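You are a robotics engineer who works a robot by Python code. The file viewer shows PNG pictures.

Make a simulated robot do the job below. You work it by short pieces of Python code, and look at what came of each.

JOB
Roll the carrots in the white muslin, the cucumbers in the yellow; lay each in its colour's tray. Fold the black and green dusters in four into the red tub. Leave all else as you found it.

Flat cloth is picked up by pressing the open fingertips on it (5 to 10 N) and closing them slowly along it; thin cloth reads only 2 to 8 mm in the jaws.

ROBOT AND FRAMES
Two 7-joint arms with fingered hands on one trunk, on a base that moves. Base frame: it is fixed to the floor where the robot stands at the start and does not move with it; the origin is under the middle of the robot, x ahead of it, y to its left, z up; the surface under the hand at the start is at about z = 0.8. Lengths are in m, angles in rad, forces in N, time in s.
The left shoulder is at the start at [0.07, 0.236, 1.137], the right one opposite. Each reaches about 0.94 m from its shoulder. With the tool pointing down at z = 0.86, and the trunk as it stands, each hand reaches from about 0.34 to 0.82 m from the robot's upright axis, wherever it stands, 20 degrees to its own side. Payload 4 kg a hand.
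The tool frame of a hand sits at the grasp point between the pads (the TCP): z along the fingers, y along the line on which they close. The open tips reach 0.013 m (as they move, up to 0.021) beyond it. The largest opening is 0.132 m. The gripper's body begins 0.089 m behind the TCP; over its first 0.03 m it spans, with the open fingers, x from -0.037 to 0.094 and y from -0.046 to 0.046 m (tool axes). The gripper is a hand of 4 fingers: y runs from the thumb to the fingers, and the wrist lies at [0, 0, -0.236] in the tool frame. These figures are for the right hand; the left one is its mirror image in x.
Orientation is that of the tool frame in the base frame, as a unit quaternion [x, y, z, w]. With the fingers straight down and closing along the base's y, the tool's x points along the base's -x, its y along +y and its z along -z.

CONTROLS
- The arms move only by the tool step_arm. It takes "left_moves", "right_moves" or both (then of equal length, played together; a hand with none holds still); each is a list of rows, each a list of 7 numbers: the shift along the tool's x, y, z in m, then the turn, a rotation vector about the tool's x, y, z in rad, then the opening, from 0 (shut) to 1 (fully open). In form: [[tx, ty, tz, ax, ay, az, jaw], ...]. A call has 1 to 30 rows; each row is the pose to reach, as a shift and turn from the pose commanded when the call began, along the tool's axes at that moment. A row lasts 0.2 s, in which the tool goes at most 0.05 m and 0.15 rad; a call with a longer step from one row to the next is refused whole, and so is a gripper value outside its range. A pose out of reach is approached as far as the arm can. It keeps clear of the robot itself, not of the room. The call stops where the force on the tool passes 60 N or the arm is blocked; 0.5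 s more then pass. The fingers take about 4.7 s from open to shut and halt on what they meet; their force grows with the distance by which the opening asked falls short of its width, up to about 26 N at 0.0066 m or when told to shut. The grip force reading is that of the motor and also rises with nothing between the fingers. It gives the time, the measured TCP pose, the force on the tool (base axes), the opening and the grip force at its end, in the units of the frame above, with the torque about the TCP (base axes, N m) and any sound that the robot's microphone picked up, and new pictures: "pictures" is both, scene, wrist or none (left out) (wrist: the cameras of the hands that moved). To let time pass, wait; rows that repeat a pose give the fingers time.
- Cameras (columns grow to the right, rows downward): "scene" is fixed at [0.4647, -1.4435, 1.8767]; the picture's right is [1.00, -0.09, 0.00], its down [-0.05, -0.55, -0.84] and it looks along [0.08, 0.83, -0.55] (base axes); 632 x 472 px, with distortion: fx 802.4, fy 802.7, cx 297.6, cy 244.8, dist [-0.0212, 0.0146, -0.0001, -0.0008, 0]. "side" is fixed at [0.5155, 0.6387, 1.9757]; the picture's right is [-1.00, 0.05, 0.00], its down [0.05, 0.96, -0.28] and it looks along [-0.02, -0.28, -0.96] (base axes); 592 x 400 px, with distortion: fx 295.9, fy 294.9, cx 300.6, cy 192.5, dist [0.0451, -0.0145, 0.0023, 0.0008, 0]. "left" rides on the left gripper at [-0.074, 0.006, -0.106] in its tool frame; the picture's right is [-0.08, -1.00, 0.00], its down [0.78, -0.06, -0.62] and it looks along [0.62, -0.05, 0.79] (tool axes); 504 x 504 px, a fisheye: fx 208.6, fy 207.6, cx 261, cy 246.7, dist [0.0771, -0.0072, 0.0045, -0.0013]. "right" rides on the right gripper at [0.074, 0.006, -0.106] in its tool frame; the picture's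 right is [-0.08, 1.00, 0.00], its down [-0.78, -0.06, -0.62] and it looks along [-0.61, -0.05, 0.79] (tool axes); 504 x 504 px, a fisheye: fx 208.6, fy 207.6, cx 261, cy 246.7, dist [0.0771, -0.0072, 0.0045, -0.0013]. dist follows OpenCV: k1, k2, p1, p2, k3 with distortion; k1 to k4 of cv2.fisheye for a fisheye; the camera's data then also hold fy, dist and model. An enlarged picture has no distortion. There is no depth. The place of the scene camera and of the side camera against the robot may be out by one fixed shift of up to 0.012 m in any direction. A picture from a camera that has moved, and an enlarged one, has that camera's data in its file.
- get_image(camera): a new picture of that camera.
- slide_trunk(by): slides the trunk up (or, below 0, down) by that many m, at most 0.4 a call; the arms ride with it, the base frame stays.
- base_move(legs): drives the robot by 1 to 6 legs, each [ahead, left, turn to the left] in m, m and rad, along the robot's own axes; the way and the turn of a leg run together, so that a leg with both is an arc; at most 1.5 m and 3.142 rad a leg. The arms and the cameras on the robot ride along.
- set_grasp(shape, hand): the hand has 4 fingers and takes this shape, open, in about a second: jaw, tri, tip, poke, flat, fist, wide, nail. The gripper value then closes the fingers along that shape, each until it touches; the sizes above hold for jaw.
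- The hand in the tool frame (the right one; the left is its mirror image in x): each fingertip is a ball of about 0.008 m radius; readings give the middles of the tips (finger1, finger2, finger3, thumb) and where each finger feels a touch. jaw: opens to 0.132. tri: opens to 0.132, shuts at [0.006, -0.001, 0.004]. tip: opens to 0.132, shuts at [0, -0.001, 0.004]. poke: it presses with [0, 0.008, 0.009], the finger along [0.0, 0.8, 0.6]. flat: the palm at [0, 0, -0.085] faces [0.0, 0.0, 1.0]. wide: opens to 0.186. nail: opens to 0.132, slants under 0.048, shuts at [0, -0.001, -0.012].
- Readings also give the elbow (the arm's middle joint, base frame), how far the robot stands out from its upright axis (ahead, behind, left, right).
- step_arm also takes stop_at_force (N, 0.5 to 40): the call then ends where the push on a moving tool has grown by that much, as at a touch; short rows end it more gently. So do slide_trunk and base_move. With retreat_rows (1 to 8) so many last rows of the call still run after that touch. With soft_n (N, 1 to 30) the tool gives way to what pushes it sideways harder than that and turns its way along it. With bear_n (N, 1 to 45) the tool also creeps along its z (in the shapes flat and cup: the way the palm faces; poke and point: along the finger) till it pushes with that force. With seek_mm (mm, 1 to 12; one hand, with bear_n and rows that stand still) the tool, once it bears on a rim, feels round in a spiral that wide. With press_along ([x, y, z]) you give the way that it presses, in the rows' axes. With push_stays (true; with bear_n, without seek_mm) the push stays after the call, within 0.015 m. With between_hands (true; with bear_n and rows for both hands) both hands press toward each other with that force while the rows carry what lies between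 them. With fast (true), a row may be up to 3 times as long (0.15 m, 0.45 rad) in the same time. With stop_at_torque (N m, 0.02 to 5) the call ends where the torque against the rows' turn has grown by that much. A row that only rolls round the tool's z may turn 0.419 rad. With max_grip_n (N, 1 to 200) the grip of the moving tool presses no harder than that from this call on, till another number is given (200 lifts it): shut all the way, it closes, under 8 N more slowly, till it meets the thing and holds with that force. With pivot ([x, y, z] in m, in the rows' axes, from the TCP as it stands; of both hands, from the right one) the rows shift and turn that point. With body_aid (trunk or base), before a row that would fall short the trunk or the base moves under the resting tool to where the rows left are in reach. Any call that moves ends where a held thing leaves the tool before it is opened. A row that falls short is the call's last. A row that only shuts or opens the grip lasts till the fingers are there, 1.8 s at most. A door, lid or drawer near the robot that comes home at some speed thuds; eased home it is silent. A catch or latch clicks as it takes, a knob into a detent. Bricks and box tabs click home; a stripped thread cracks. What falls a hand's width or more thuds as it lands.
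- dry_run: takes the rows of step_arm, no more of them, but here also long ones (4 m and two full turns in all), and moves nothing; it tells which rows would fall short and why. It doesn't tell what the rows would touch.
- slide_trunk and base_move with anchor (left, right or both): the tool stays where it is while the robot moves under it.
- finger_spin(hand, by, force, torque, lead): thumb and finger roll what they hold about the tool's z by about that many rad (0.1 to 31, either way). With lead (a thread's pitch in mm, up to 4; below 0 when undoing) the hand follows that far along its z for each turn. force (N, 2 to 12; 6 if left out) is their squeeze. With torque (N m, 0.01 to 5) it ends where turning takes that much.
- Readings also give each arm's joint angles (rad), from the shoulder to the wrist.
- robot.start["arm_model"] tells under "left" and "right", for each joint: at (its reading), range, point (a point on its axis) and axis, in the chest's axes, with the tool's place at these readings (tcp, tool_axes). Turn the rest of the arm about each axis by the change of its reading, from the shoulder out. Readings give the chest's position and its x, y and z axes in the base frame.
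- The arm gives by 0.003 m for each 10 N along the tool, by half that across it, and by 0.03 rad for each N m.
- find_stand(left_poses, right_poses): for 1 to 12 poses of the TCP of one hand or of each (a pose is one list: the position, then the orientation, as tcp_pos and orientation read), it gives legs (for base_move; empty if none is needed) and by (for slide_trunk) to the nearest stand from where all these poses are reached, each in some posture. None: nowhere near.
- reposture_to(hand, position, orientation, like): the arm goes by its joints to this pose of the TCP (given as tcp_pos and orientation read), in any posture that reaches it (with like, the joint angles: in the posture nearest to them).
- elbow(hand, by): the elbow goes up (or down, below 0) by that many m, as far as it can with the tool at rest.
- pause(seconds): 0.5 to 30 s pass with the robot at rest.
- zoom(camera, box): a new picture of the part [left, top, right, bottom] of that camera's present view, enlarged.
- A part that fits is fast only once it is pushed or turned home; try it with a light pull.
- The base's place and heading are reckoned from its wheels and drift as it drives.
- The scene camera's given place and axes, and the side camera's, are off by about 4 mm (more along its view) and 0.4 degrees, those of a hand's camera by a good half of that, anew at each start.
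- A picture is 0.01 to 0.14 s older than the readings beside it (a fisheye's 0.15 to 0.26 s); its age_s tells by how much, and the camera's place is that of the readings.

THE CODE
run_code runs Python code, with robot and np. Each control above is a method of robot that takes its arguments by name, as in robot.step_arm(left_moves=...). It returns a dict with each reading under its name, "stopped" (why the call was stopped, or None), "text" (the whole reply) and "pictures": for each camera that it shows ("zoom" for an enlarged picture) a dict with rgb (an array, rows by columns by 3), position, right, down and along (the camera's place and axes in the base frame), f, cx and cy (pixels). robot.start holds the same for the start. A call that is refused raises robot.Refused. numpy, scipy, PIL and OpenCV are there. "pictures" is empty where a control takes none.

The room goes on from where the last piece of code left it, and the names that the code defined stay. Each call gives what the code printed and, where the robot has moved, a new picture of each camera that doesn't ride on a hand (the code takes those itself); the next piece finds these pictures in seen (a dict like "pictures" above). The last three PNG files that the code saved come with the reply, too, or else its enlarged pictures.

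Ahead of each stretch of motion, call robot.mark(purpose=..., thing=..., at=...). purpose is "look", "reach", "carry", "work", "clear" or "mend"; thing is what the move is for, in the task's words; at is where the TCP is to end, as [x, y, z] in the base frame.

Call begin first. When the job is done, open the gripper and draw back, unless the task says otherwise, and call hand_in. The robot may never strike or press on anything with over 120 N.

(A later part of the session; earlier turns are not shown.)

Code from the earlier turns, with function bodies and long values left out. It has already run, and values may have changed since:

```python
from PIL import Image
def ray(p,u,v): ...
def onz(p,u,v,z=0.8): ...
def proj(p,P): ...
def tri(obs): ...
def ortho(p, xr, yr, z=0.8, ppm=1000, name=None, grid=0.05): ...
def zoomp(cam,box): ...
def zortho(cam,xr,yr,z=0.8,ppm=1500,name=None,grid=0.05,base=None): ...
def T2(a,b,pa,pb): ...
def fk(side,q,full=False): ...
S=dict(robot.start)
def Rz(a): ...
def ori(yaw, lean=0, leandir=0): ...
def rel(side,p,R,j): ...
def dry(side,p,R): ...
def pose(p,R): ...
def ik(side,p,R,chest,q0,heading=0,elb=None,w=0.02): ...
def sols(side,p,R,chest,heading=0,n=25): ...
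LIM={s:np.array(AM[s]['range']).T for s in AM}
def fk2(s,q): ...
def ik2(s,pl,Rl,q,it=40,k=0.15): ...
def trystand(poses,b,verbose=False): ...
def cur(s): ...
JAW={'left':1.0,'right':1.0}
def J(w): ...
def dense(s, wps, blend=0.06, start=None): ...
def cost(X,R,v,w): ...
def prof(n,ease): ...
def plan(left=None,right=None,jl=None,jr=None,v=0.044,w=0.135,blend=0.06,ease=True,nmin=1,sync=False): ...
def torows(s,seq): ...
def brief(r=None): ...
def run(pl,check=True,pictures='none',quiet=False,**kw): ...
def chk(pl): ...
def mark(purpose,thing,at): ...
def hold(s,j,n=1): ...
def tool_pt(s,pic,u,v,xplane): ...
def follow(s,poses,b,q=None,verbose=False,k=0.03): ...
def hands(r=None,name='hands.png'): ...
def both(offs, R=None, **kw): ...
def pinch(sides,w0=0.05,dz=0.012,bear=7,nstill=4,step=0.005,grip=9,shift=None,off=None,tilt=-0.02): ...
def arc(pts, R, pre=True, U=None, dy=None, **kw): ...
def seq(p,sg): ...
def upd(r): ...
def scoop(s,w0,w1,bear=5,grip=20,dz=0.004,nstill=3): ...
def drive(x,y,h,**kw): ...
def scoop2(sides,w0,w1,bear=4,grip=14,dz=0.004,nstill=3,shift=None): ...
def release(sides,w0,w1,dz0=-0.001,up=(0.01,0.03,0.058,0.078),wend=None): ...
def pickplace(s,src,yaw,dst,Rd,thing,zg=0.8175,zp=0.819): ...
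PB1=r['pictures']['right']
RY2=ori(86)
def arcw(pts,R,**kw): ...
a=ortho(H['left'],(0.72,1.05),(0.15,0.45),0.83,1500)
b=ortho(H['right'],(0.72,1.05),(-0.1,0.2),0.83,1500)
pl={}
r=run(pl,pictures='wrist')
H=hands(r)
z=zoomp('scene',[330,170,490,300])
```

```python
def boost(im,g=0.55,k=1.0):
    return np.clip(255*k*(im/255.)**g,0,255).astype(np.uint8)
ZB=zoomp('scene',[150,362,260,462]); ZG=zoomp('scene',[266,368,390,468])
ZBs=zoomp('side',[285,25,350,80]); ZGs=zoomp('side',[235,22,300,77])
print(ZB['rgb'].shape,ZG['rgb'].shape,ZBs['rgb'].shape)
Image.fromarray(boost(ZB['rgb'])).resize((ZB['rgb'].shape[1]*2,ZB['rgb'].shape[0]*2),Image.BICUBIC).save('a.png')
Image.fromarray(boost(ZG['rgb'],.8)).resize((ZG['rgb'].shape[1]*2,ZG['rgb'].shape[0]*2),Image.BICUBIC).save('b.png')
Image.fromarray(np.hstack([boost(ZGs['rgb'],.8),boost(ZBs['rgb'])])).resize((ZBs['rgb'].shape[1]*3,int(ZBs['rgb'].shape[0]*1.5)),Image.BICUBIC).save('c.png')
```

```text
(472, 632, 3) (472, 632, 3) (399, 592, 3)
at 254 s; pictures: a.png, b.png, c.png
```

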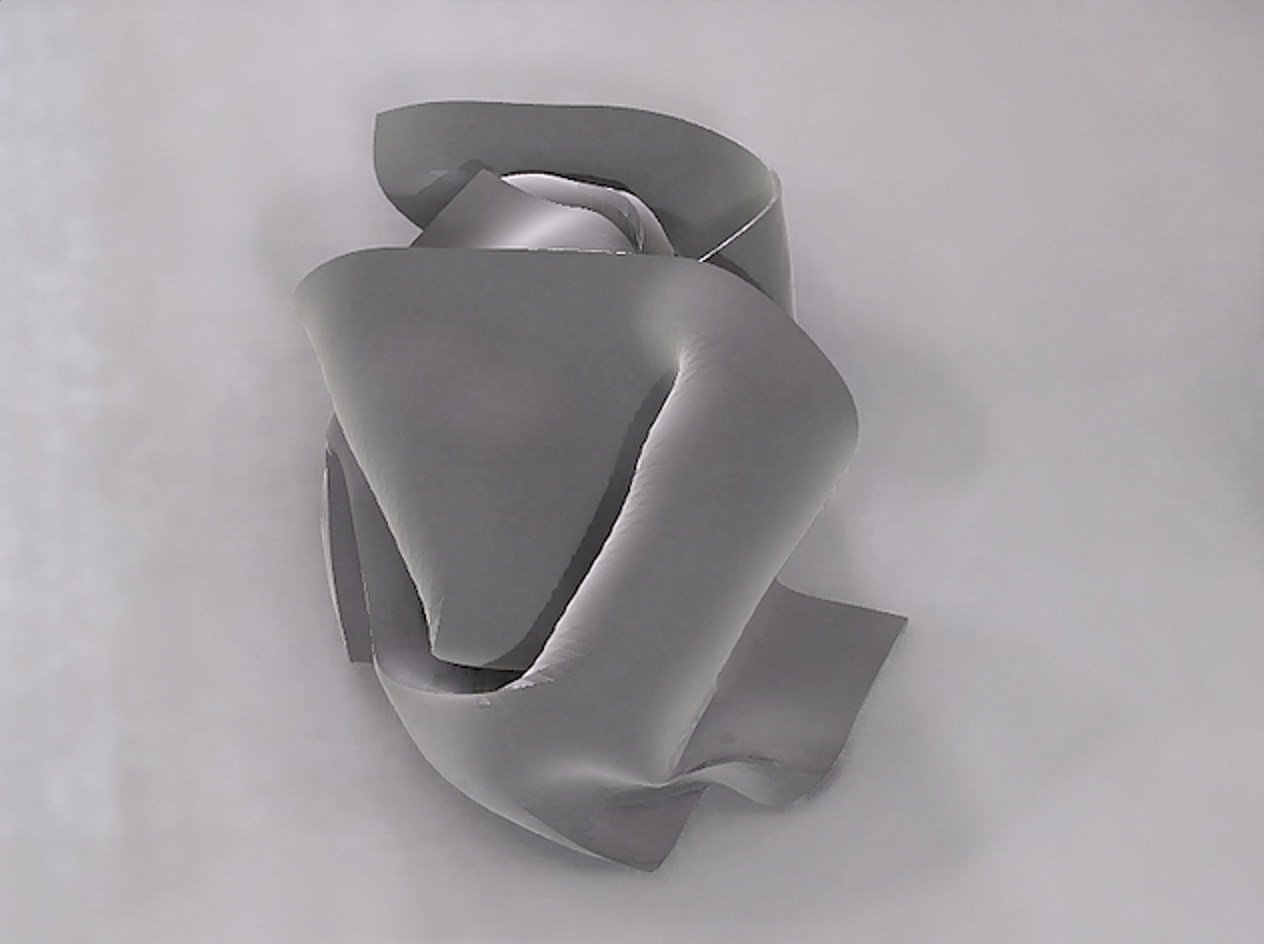

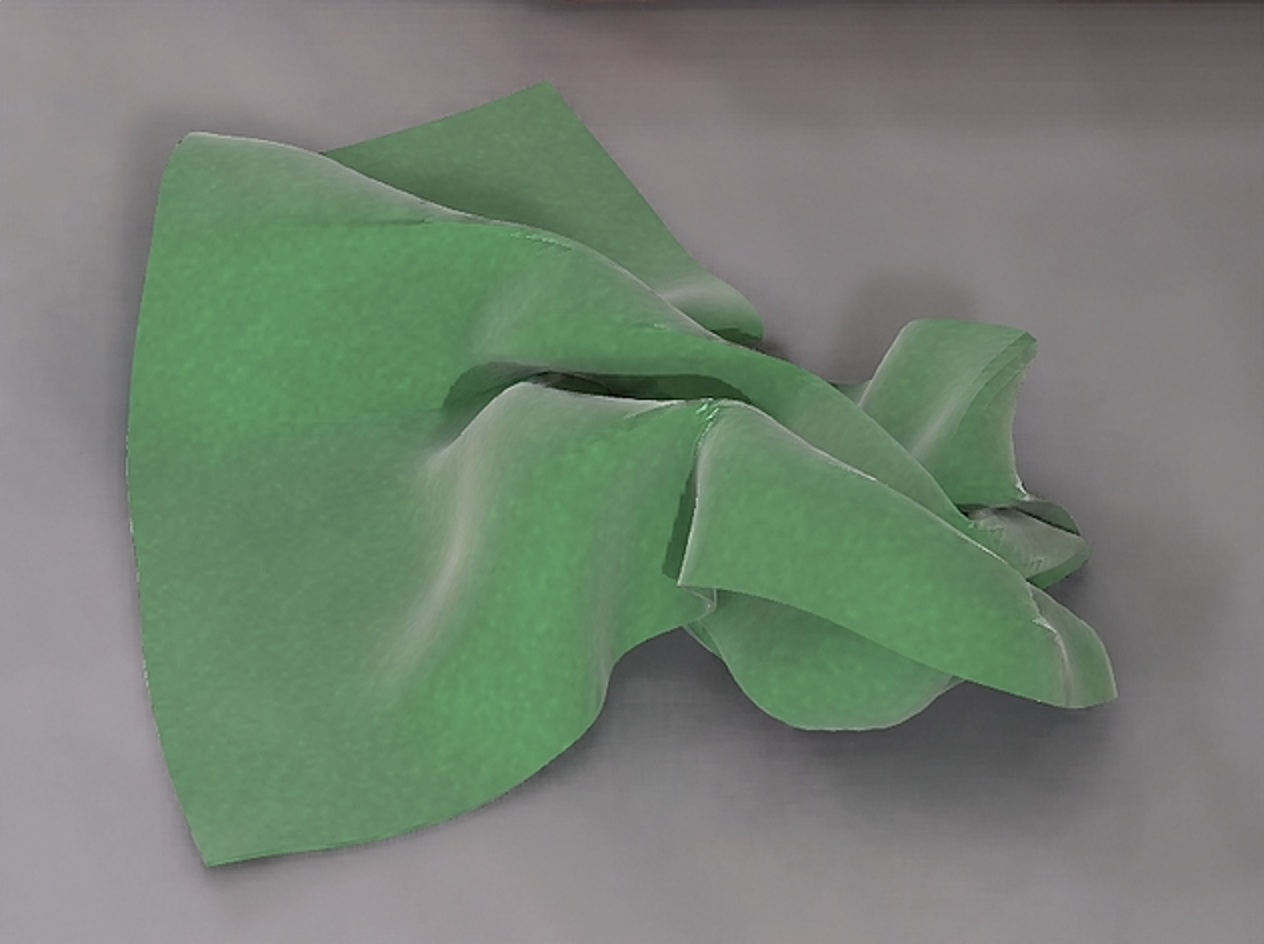

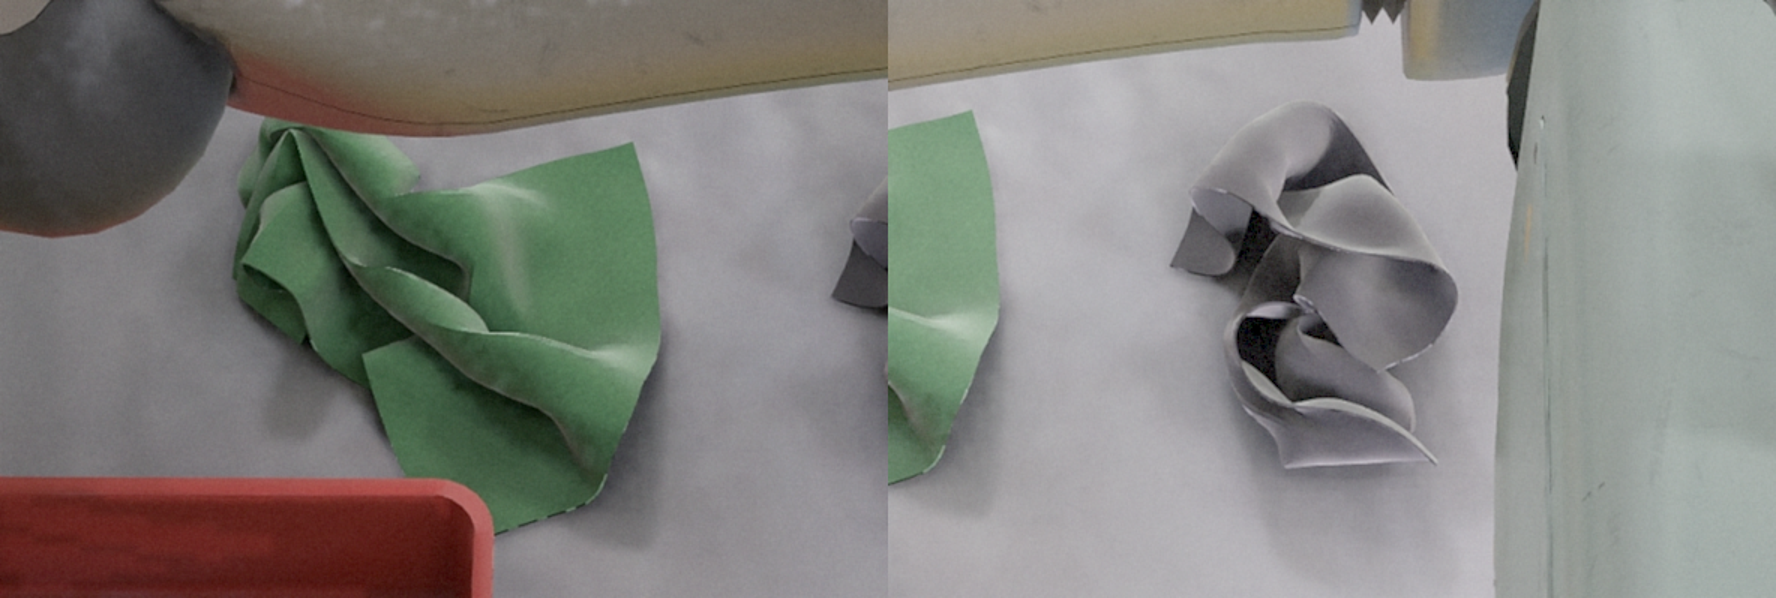

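```python
ZBs=zoomp('side',[300,32,332,70])
Image.fromarray(boost(ZBs['rgb'])).resize((ZBs['rgb'].shape[1]*2,ZBs['rgb'].shape[0]*2),Image.BICUBIC).save('a.png')
print(PB1.keys(),PB1['position'],PB1['along'],PB1['rgb'].shape)
Image.fromarray(boost(PB1['rgb'])).resize((PB1['rgb'].shape[1]*2,PB1['rgb'].shape[0]*2),Image.BICUBIC).save('b.png')
ZGs=zoomp('side',[244,28,292,72])
Image.fromarray(boost(ZGs['rgb'],.8)).resize((ZGs['rgb'].shape[1]*2,ZGs['rgb'].shape[0]*2),Image.BICUBIC).save('c.png')
```

```text
dict_keys(['position', 'right', 'down', 'along', 'f', 'cx', 'cy', 'fy', 'dist', 'model', 'age_s', 'rgb']) [ 0.373 -0.201  0.97 ] [ 0.612  0.076 -0.787] (504, 504, 3)
at 254 s; pictures: a.png, b.png, c.png
```

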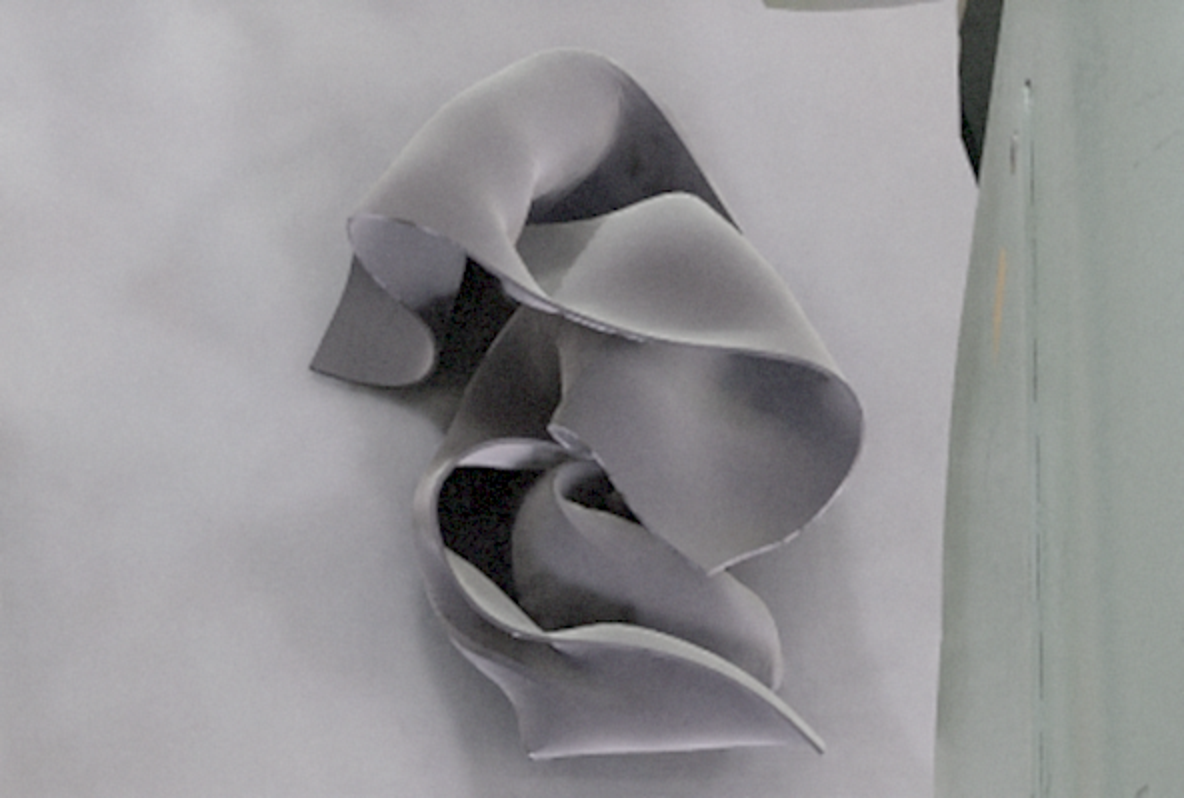

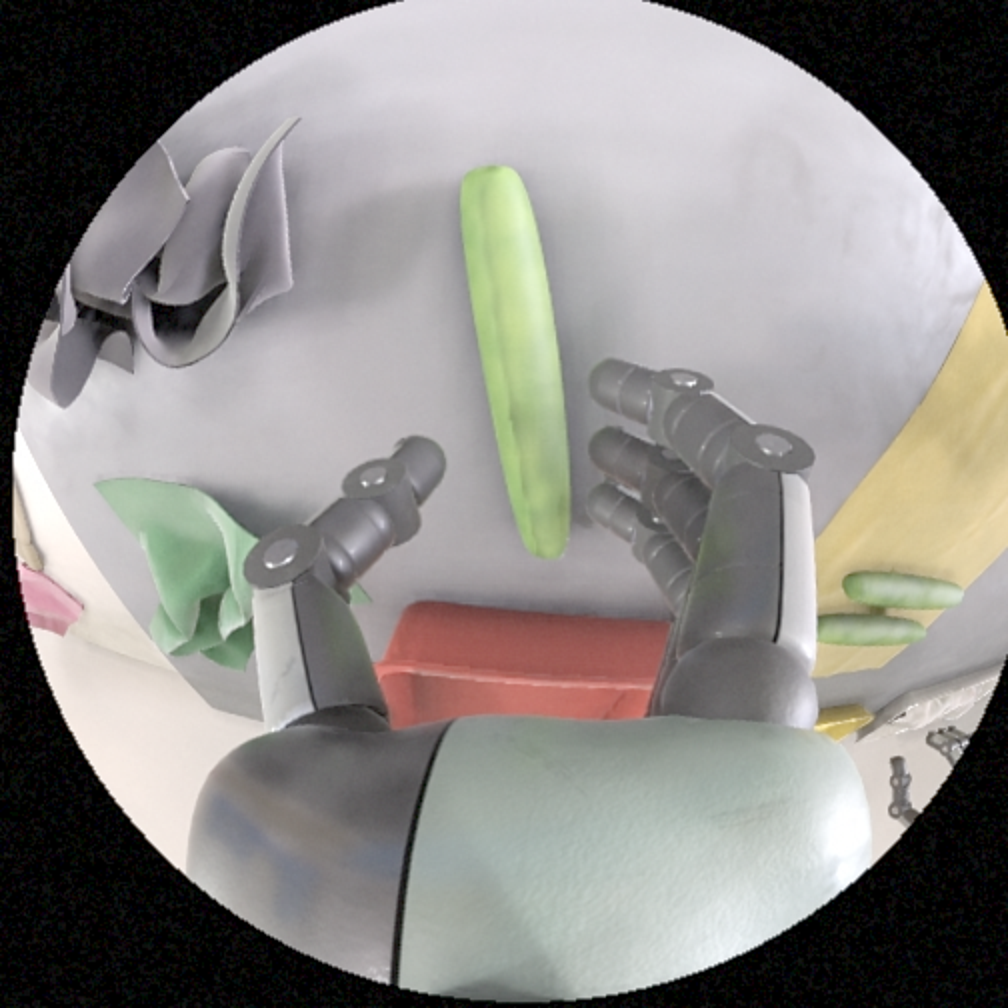

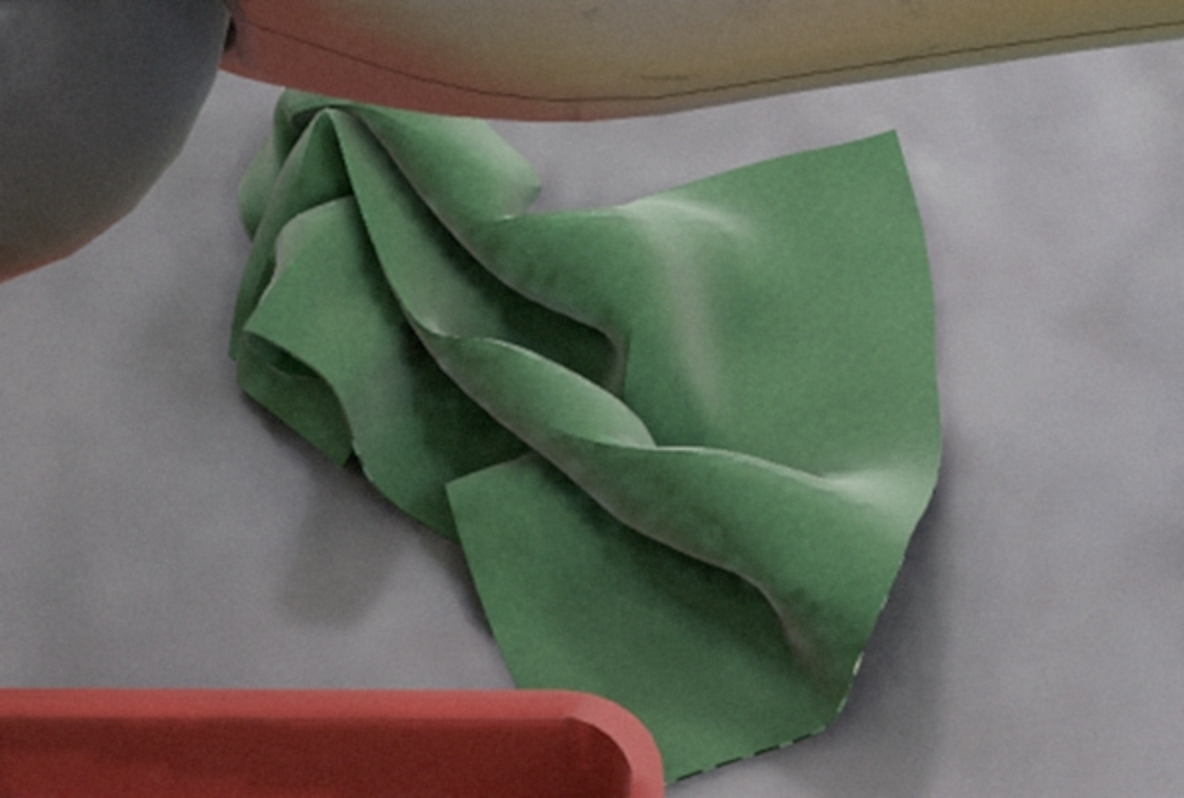

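```python
def T(*a): 
    r=tri([(p,u/2,v/2) for p,u,v in a]); return r
print('A',T((ZB,908,618),(ZBs,312,370)))
print('C',T((ZB,378,112),(ZBs,823,750)),T((ZB,378,112),(ZBs,823,750),(PB1,300,118)))
print('D',T((ZB,484,170),(ZBs,712,573)),T((ZB,484,170),(ZBs,712,573),(PB1,188,200)))
print('E',T((ZBs,532,757),(PB1,291,288)))
print('top -x',T((ZB,297,292),(ZBs,862,410)))
print('top +x',T((ZB,857,420),(ZBs,350,225)))
print('B on table',onz(ZB,176,331,0.802))
print('G1',T((ZG,207,865),(ZGs,895,130)))
print('G2',onz(ZG,275,41,0.803),onz(ZG,275,41,0.815),onz(ZG,275,41,0.83))
print('G3?',T((ZG,680,583),(ZGs,540,188)))
print('G fold',T((ZG,763,335),(ZGs,448,483)))
```

```text
A (array([ 0.446, -0.406,  0.806]), [0.0016404088326519256, 0.001640408832651799])
C (array([ 0.343, -0.28 ,  0.83 ]), [0.0017393104186617975, 0.001739310418661707]) (array([ 0.344, -0.277,  0.827]), [0.0025960020849552633, 0.003998792097505961, 0.004261177865802915])
D (array([ 0.366, -0.315,  0.844]), [0.001339334188746987, 0.0013393341887470006]) (array([ 0.367, -0.312,  0.841]), [0.0022419182148235572, 0.003984118817952621, 0.004356743112826175])
E (array([ 0.405, -0.283,  0.823]), [0.003306271110910267, 0.003306271110910161])
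top -x (array([ 0.331, -0.351,  0.848]), [0.001375732458357274, 0.00137573245835727])
top +x (array([ 0.439, -0.401,  0.854]), [0.0015378808553214508, 0.0015378808553214386])
B on table [ 0.339 -0.404  0.802]
G1 (array([ 0.529, -0.491,  0.808]), [0.002169238711876013, 0.002169238711876127])
G2 [ 0.614 -0.284  0.803] [ 0.612 -0.297  0.815] [ 0.61  -0.313  0.83 ]
G3? (array([ 0.62 , -0.454,  0.833]), [0.0021808673346081593, 0.0021808673346078765])
G fold (array([ 0.647, -0.376,  0.819]), [0.0022095160197463898, 0.0022095160197462666])
at 254 s; pictures: none, as the robot has not moved
```

```python
for b in [(0.09,0.0,1.337,-3),(0.11,0.0,1.337,-3),(0.06,0.0,1.337,-3),(0.09,0.04,1.337,-3)]:
    R=ori(87)
    pr=[((0.6,-0.12,0.93),ori(60)),((0.45,-0.22,0.93),ori(25)),((0.352,-0.28,0.89),ori(0)),((0.352,-0.28,0.83),ori(0)),((0.42,-0.22,1.0),ori(0)),((0.52,-0.05,1.15),ori(40)),((0.55,0.02,1.15),R),((0.72,0.02,1.1),R),((0.40,0.02,0.83),R),((0.70,0.02,0.83),R)]
    plft=[((0.55,0.3,0.97),R),((0.55,0.28,1.15),R),((0.72,0.28,1.1),R),((0.40,0.28,0.83),R),((0.70,0.28,0.83),R)]
    print(b,follow('right',pr,b),follow('left',plft,b))
follow('right',pr,(0.09,0.0,1.337,-3),verbose=True)
print(LIM)
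```

```text
(0.09, 0.0, 1.337, -3) (np.float64(0.019187486624649308), np.float64(-0.10294502095483483)) (np.float64(0.1094434817016312), np.float64(0.5215991740247268))
(0.11, 0.0, 1.337, -3) (np.float64(-0.009600718032668456), np.float64(-0.14145850682513472)) (np.float64(0.10358865615351576), np.float64(0.5265994897975295))
(0.06, 0.0, 1.337, -3) (np.float64(-0.04174509920977439), np.float64(-0.10572770829843138)) (np.float64(0.11692766011381162), np.float64(0.5134841253777865))
(0.09, 0.04, 1.337, -3) (np.float64(0.06196510724870219), np.float64(-0.12209635557968296)) (np.float64(0.1458574205751928), np.float64(0.5304138578117948))
right [ 0.6  -0.12  0.93] [ 1.637  0.361 -1.975  1.647 -1.189  0.036  0.18 ] 0.0 [ 0.477 -0.352  1.348]
right [ 0.45 -0.22  0.93] [ 1.661  0.782 -2.045  2.252 -1.208 -0.2    0.929] 0.0 [ 0.401 -0.477  1.347]
right [ 0.352 -0.28   0.89 ] [ 1.475  1.089 -2.092  2.437 -1.186 -0.478  1.213] 0.0 [ 0.314 -0.543  1.304]
right [ 0.352 -0.28   0.83 ] [ 1.266  1.062 -2.055  2.284 -1.052 -0.584  1.048] 0.0 [ 0.312 -0.538  1.265]
right [ 0.42 -0.22  1.  ] [ 1.864  0.82  -2.021  2.453 -1.272 -0.047  1.528] 0.0 [ 0.385 -0.486  1.399]
right [ 0.52 -0.05  1.15] [ 2.207  0.269 -1.908  1.979 -1.182  0.503  0.953] 0.0 [ 0.424 -0.318  1.533]
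right [0.55 0.02 1.15] [ 2.226  0.043 -1.968  1.74  -1.098  0.588  0.134] 0.0 [ 0.43 -0.24  1.54]
right [0.72 0.02 1.1 ] [ 1.944 -0.269 -2.246  0.834 -1.215  0.78  -0.451] 0.0 [ 0.465 -0.139  1.439]
right [0.4  0.02 0.83] [ 1.453 -0.059 -2.134  1.868 -1.067 -0.265  0.321] 0.0 [ 0.49  -0.21   1.281]
right [0.7  0.02 0.83] [ 1.323 -0.382 -2.287  0.388 -1.081  0.456 -0.601] 0.0002 [ 0.454 -0.103  1.241]
{'left': array([[-1.152, -0.401, -2.566,  0.035, -1.466, -2.007, -3.002],
       [ 2.967,  2.566,  2.566,  2.513,  1.466,  2.007,  3.002]]), 'right': array([[-1.152, -0.401, -2.566,  0.035, -1.466, -2.007, -3.002],
       [ 2.967,  2.566,  2.566,  2.513,  1.466,  2.007,  3.002]])}
at 254 s; pictures: none, as the robot has not moved
```

```python
b=(0.10,0.12,1.337,-3); R=ori(87)
pr=[((0.6,-0.05,0.93),ori(60)),((0.45,-0.2,0.93),ori(25)),((0.352,-0.28,0.89),ori(0)),((0.352,-0.28,0.83),ori(0)),((0.42,-0.22,1.0),ori(0)),((0.52,-0.05,1.15),ori(40)),((0.55,0.02,1.15),R),((0.72,0.02,1.1),R),((0.40,0.02,0.83),R),((0.70,0.02,0.83),R)]
plft=[((0.55,0.3,0.97),R),((0.55,0.28,1.15),R),((0.72,0.28,1.1),R),((0.40,0.28,0.83),R),((0.70,0.28,0.83),R)]
print(follow('right',pr,b),follow('left',plft,b))
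mark('reach','black duster',[0.35,-0.275,0.89])
r=drive(0.10,0.12,-3.0)
```

```text
(np.float64(0.07968287646067962), np.float64(-0.13327831187276257)) (np.float64(0.20460739382118032), np.float64(0.552072868624709))
t 255.9 stopped None base [0.1023, 0.117, -0.05] chest z 1.3377
  left [0.7381, 0.1861, 0.8995] F [-0.1, 0.1, 0.2] open 0.0954 grip 0.0 elb [0.5331, 0.367, 1.3079] q [1.515, 0.185, -1.934, 1.038, -1.213, 0.134, -0.689]
  right [0.7275, 0.0558, 0.8996] F [0.3, 0.3, -0.3] open 0.0945 grip 0.0 elb [0.509, -0.1072, 1.3141] q [1.541, -0.009, -2.042, 0.929, -1.166, 0.248, -0.564]
at 256 s; pictures: scene, side
```

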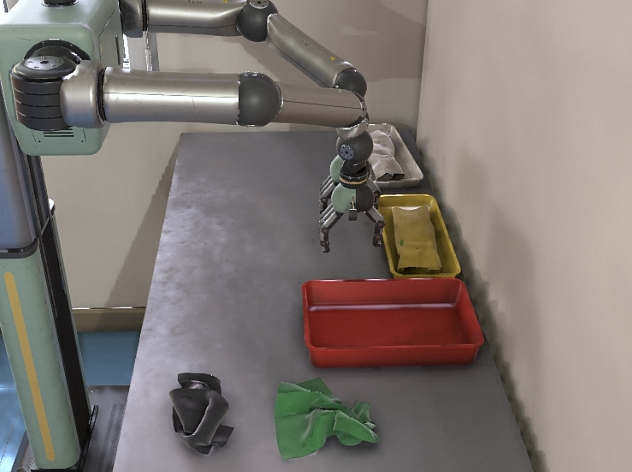

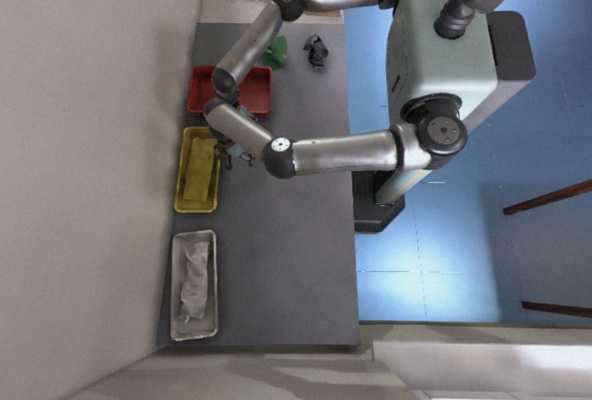

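```python
mark('reach','black duster',[0.345,-0.272,0.875])
j0=JAW['right']
pl=plan(right=[((0.56,-0.02,0.92),ori(50)),((0.38,-0.22,0.915),ori(0)),((0.345,-0.272,0.875),ori(-10))],jr=lambda f:j0+(J(0.036)-j0)*min(1,f*1.2),blend=0.1)
r=run(pl,pictures='wrist')
PR=r['pictures']['right']
Image.fromarray(boost(PR['rgb'])).resize((1008,1008),Image.BICUBIC).save('a.png')
c=proj(PR,[[0.36,-0.29,0.825]])[0]; print(c)
ZR=zoomp('right',[c[0]-110,c[1]-90,c[0]+90,c[1]+90])
Image.fromarray(boost(ZR['rgb'])).resize((ZR['rgb'].shape[1]*2,ZR['rgb'].shape[0]*2),Image.BICUBIC).save('b.png')
```

```text
t 259.9 stopped None base [0.1024, 0.1171, -0.05] chest z 1.3387
  left [0.7382, 0.1853, 0.8991] F [-0.1, 0.4, 0.4] open 0.0954 grip 0.0 elb [0.533, 0.366, 1.3071] q [1.511, 0.18, -1.936, 1.026, -1.21, 0.14, -0.696]
  right [0.3464, -0.2713, 0.8746] F [0.3, 0.2, -0.4] open 0.0375 grip 0.0 elb [0.1829, -0.467, 1.3178] q [1.407, 1.531, -2.058, 2.339, -1.072, -0.443, 0.817]
[244.598 219.971]
at 260 s; pictures: scene, side, a.png, b.png
```

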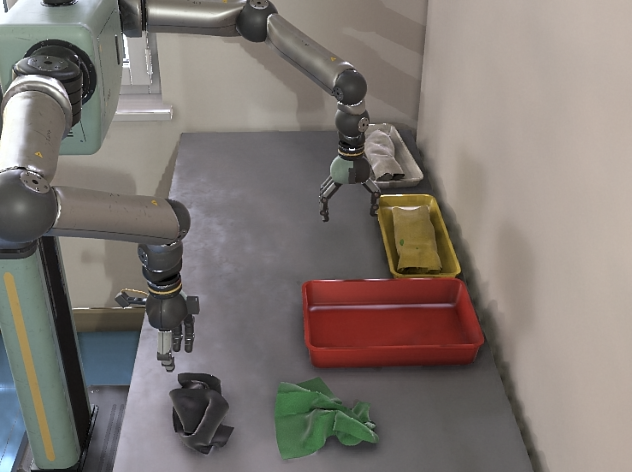

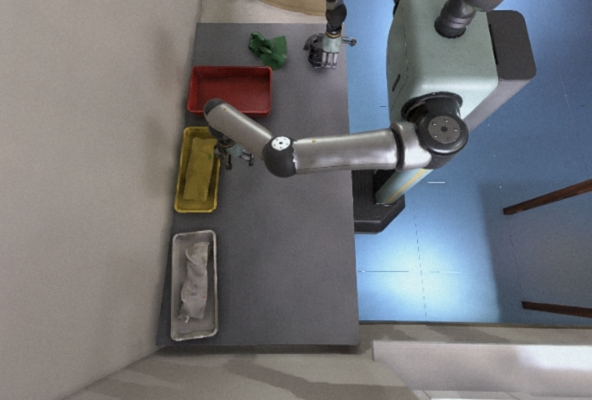

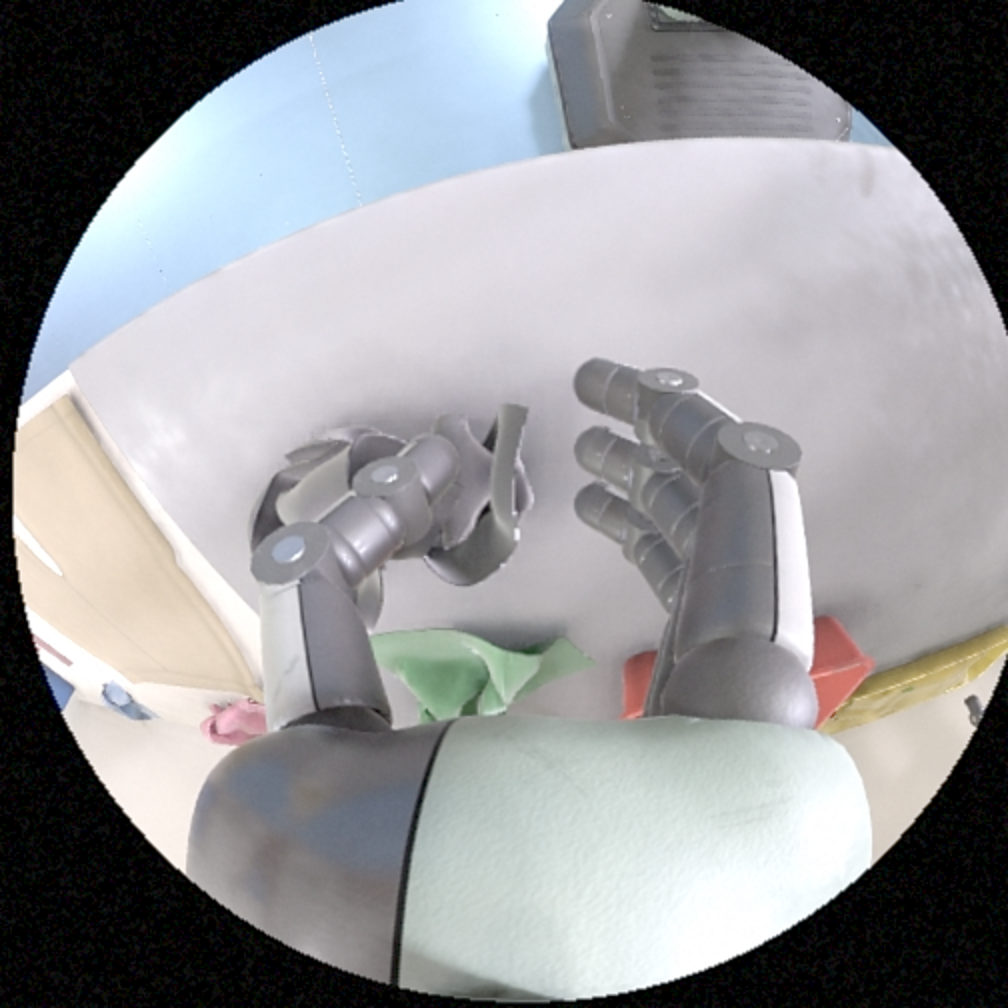

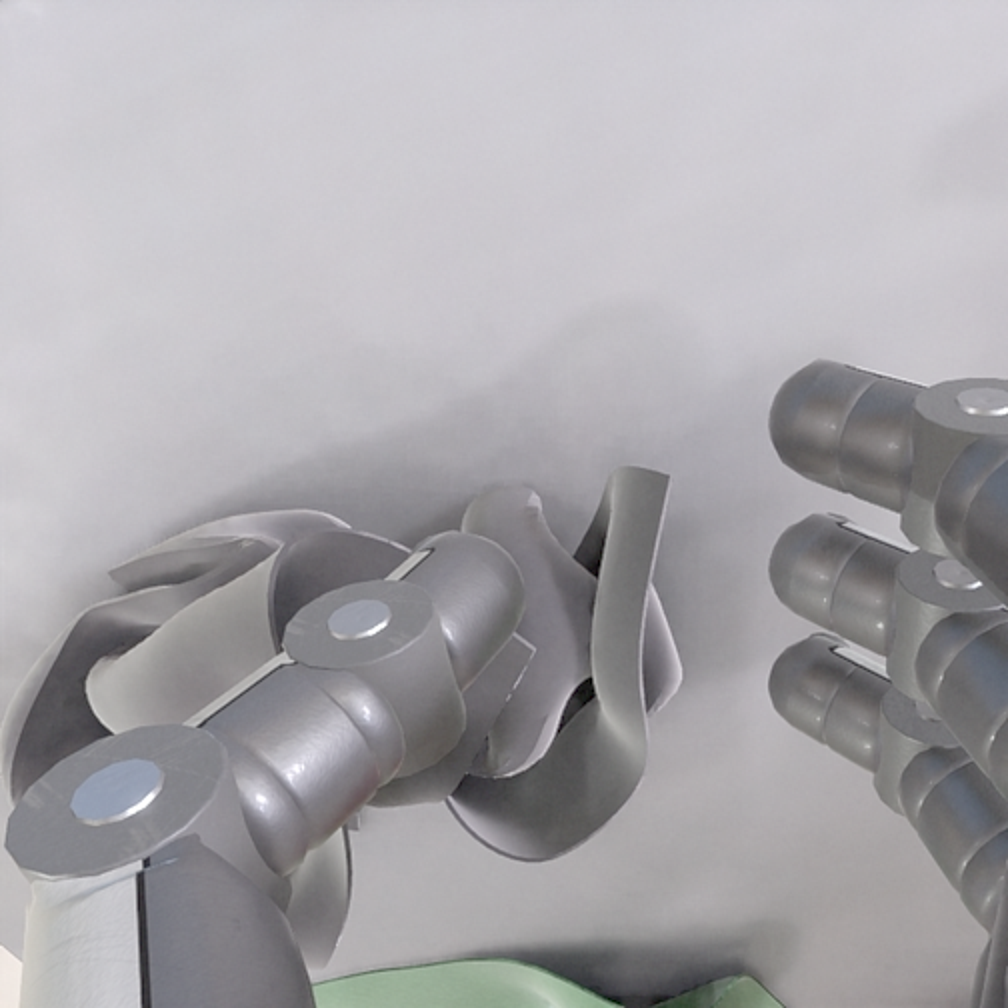

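```python
print('C',T((ZR,668,475),(PB1,300,118)),T((ZR,668,475),(ZB,378,112)),T((ZR,668,475),(ZBs,823,750)))
print('D',T((ZR,536,648),(PB1,188,200)),T((ZR,536,648),(ZB,484,170)),T((ZR,536,648),(ZBs,712,573)))
# edge points by epipolar search
def epi(p1,u,v,p2,curve):
    c=np.array(curve,float); t=np.r_[0,np.cumsum(np.linalg.norm(np.diff(c,axis=0),axis=1))]; tt=np.linspace(0,t[-1],200)
    cc=np.c_[np.interp(tt,t,c[:,0]),np.interp(tt,t,c[:,1])]
    rs=[T((p1,u,v),(p2,a,b)) for a,b in cc]; i=int(np.argmin([r[1][0] for r in rs])); return rs[i][0],round(rs[i][1][0],4),cc[i]
top=[(378,112),(440,101),(540,104),(640,110),(720,135),(775,172)]
for u,v in[(658,530),(648,600),(641,680),(646,750),(620,815),(540,860)]: print((u,v),epi(ZR,u,v,ZB,top))
low=[(378,112),(374,160),(390,200),(422,228)]
for u,v in[(640,470),(615,470),(603,505),(585,545)]: print((u,v),epi(ZR,u,v,ZB,low))
print('hump',T((ZR,500,486),(PB1,240,148)))
print(S['right_fingertips'])
z2=zoomp('scene',[150,335,230,400]); Image.fromarray(boost(z2['rgb'])).resize((1264,944),Image.BICUBIC).save('a.png')
```

```text
C (array([ 0.346, -0.27 ,  0.831]), [0.0003008314272458445, 0.0003008314272458281]) (array([ 0.344, -0.272,  0.826]), [0.004151299505798372, 0.004151299505798338]) (array([ 0.345, -0.271,  0.838]), [0.0025516313072230247, 0.0025516313072228725])
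D (array([ 0.368, -0.302,  0.846]), [0.0006611509369131873, 0.0006611509369131316]) (array([ 0.368, -0.305,  0.839]), [0.004437584690535914, 0.0044375846905357055]) (array([ 0.367, -0.303,  0.852]), [0.004192382128931877, 0.004192382128932055])
(658, 530) (array([ 0.359, -0.275,  0.827]), 0.0, array([466.325, 101.79 ]))
(648, 600) (array([ 0.373, -0.281,  0.83 ]), 0.0001, array([530.679, 103.72 ]))
(641, 680) (array([ 0.391, -0.287,  0.833]), 0.0, array([619.836, 108.79 ]))
(646, 750) (array([ 0.422, -0.295,  0.821]), 0.0006, array([775., 172.]))
(620, 815) (array([ 0.425, -0.305,  0.834]), 0.0044, array([775., 172.]))
(540, 860) (array([ 0.424, -0.321,  0.847]), 0.002, array([775., 172.]))
(640, 470) (array([ 0.343, -0.276,  0.827]), 0.0022, array([378., 112.]))
(615, 470) (array([ 0.342, -0.28 ,  0.83 ]), 0.0008, array([378., 112.]))
(603, 505) (array([ 0.344, -0.283,  0.835]), 0.0027, array([378., 112.]))
(585, 545) (array([ 0.347, -0.288,  0.84 ]), 0.0045, array([378., 112.]))
hump (array([ 0.35 , -0.308,  0.808]), [0.0004018324077493716, 0.00040183240774930467])
[[0.0228, 0.0253, 0.005], [-0.0007, 0.0259, 0.0058], [-0.0232, 0.0257, 0.005], [0.0002, -0.0272, 0.0026]]
at 260 s; pictures: a.png
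```

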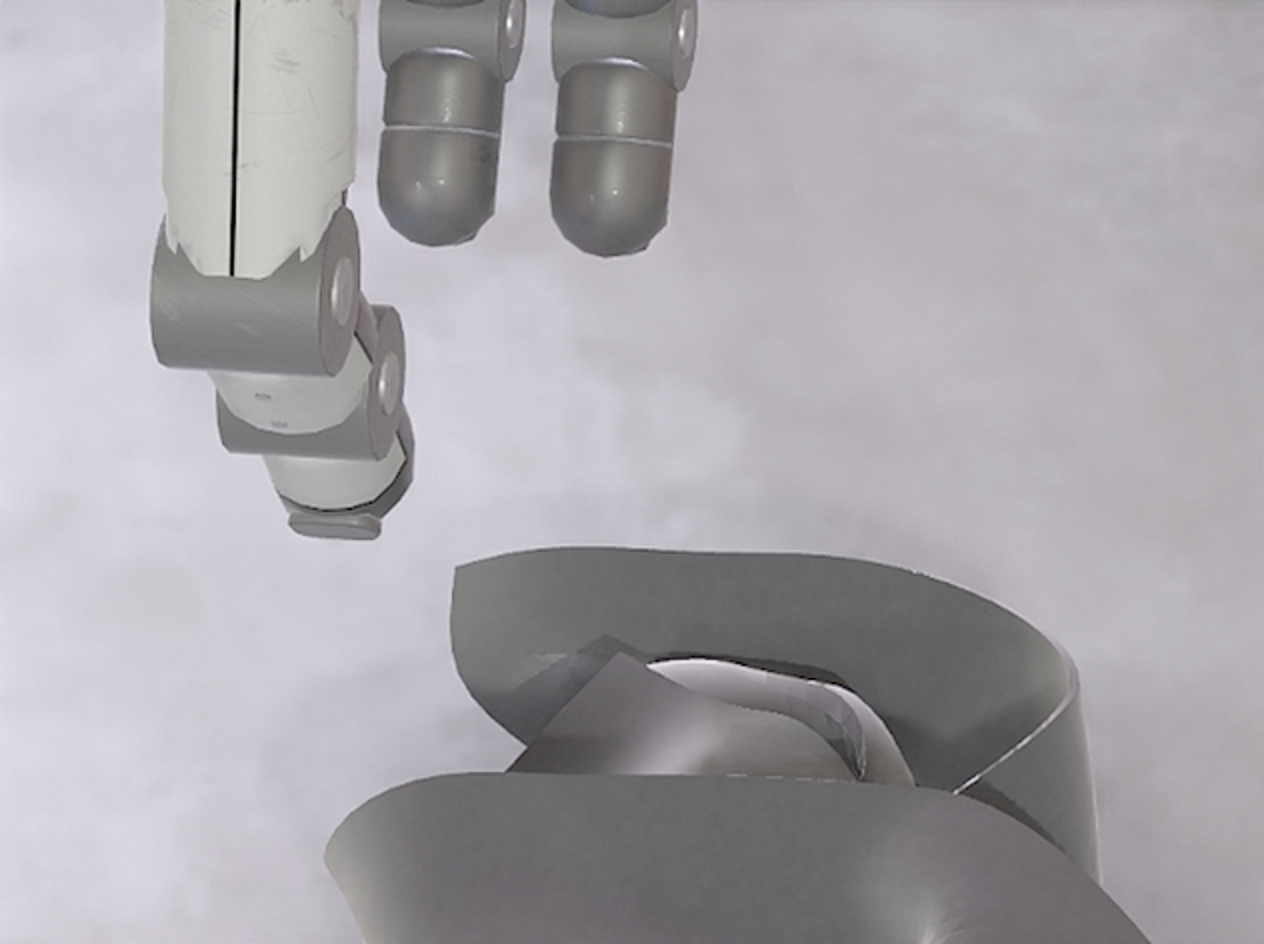

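```python
print('E',T((ZR,682,682),(PB1,291,288)),T((ZR,682,682),(ZBs,532,757)))
for u,v in[(655,590),(668,630)]: print((u,v),epi(ZR,u,v,PB1,[(283,140),(286,200),(291,288)]))
low=[(300,118),(283,140),(283,160)]
for u,v in[(640,470),(615,470),(603,505),(585,545)]: print((u,v),epi(ZR,u,v,ZBs,[(823,750),(790,742),(700,745)]))
Image.fromarray(boost(PB1['rgb'][40:200,20:180])).resize((960,960),Image.BICUBIC).save('a.png')
ZR2=zoomp('right',[210,185,285,275]); Image.fromarray(boost(ZR2['rgb'])).resize((1008,1008),Image.BICUBIC).save('b.png')
```

```text
E (array([ 0.403, -0.281,  0.821]), [0.0004513008485013841, 0.0004513008485013876]) (array([ 0.406, -0.283,  0.822]), [0.003741097517176948, 0.0037410975171771814])
(655, 590) (array([ 0.375, -0.28 ,  0.823]), 0.0, array([286.521, 209.177]))
(668, 630) (array([ 0.386, -0.28 ,  0.823]), 0.0, array([288.296, 240.409]))
(640, 470) (array([ 0.345, -0.276,  0.833]), 0.0019, array([823., 750.]))
(615, 470) (array([ 0.345, -0.28 ,  0.828]), 0.0008, array([823., 750.]))
(603, 505) (array([ 0.351, -0.284,  0.827]), 0.0, array([793.931, 742.953]))
(585, 545) (array([ 0.364, -0.292,  0.817]), 0.0, array([727.403, 744.087]))
at 260 s; pictures: a.png, b.png
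```

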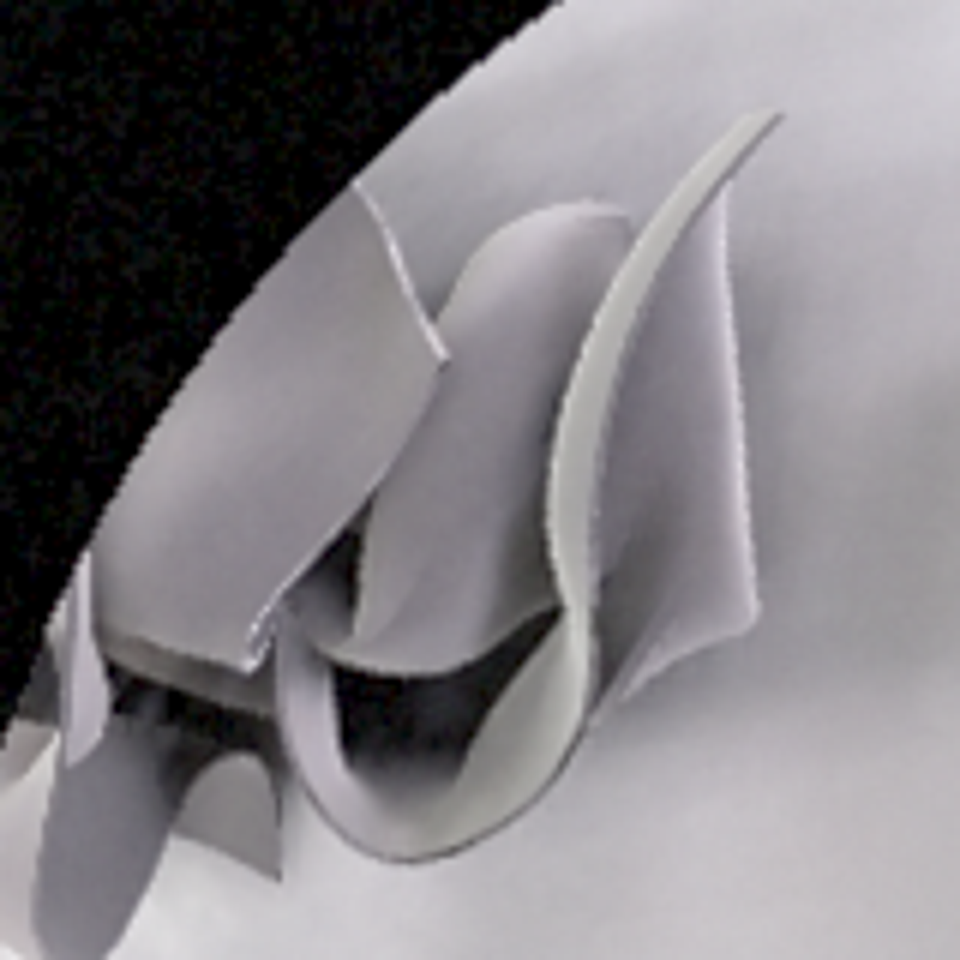

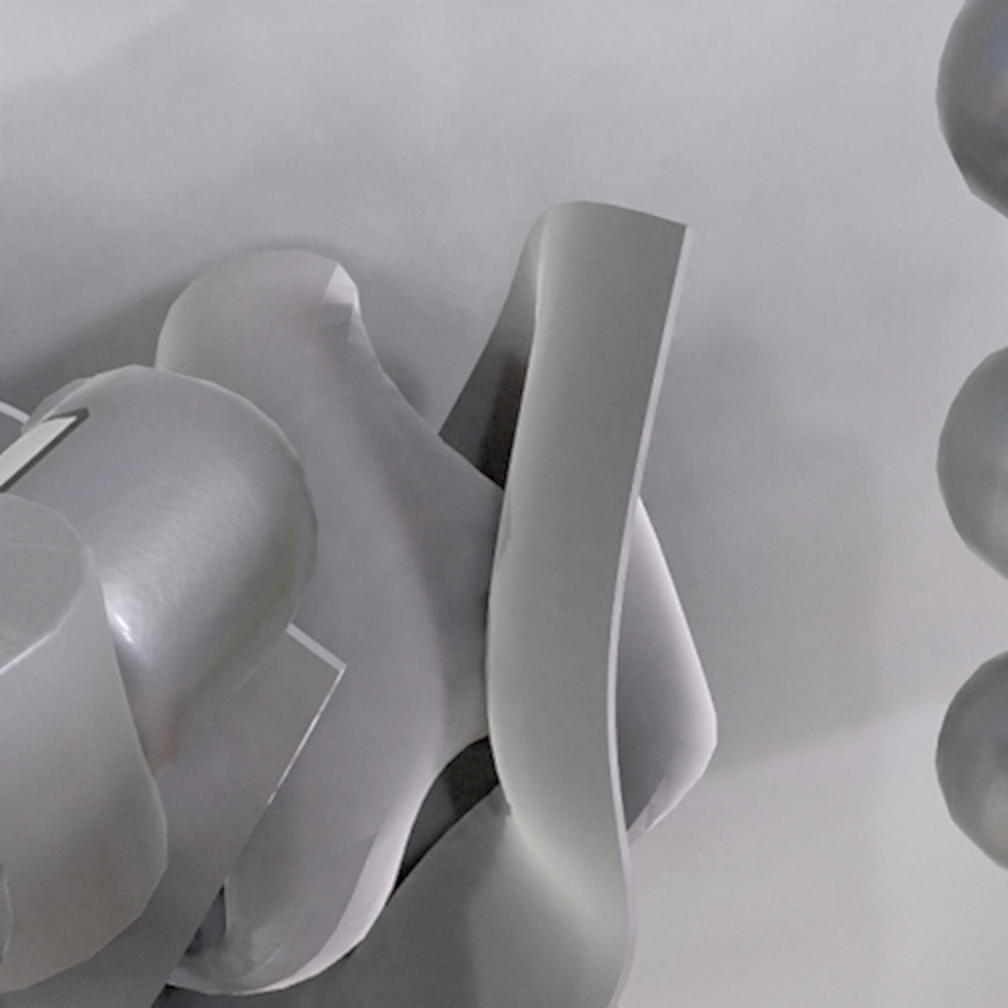

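```python
mark('reach','black duster',[0.358,-0.279,0.823])
RC=ori(-15,12,-105)
pl=plan(right=[((0.356,-0.272,0.848),RC),((0.358,-0.279,0.823),RC)],jr=lambda f:J(0.036+(0.022-0.036)*min(1,f*1.8)),v=0.014,blend=0.02)
r=run(pl,pictures='wrist',stop_at_force=6)
ZR2=zoomp('right',[190,160,320,290]); Image.fromarray(boost(ZR2['rgb'])).resize((1008,1008),Image.BICUBIC).save('b.png')
z2=zoomp('scene',[150,345,230,410]); Image.fromarray(boost(z2['rgb'])).resize((1264,944),Image.BICUBIC).save('a.png')
```

```text
t 262.6 stopped None base [0.1024, 0.1171, -0.05] chest z 1.3375
  left [0.7383, 0.1853, 0.899] F [0.0, 0.4, 0.4] open 0.0954 grip 0.0 elb [0.5331, 0.3674, 1.307] q [1.513, 0.182, -1.936, 1.031, -1.213, 0.138, -0.693]
  right [0.3576, -0.2788, 0.8224] F [0.0, 0.1, -0.1] open 0.0226 grip 0.0 elb [0.287, -0.441, 1.2862] q [1.335, 1.203, -2.145, 2.19, -1.138, -0.595, 1.166]
at 263 s; pictures: scene, side, b.png, a.png
```

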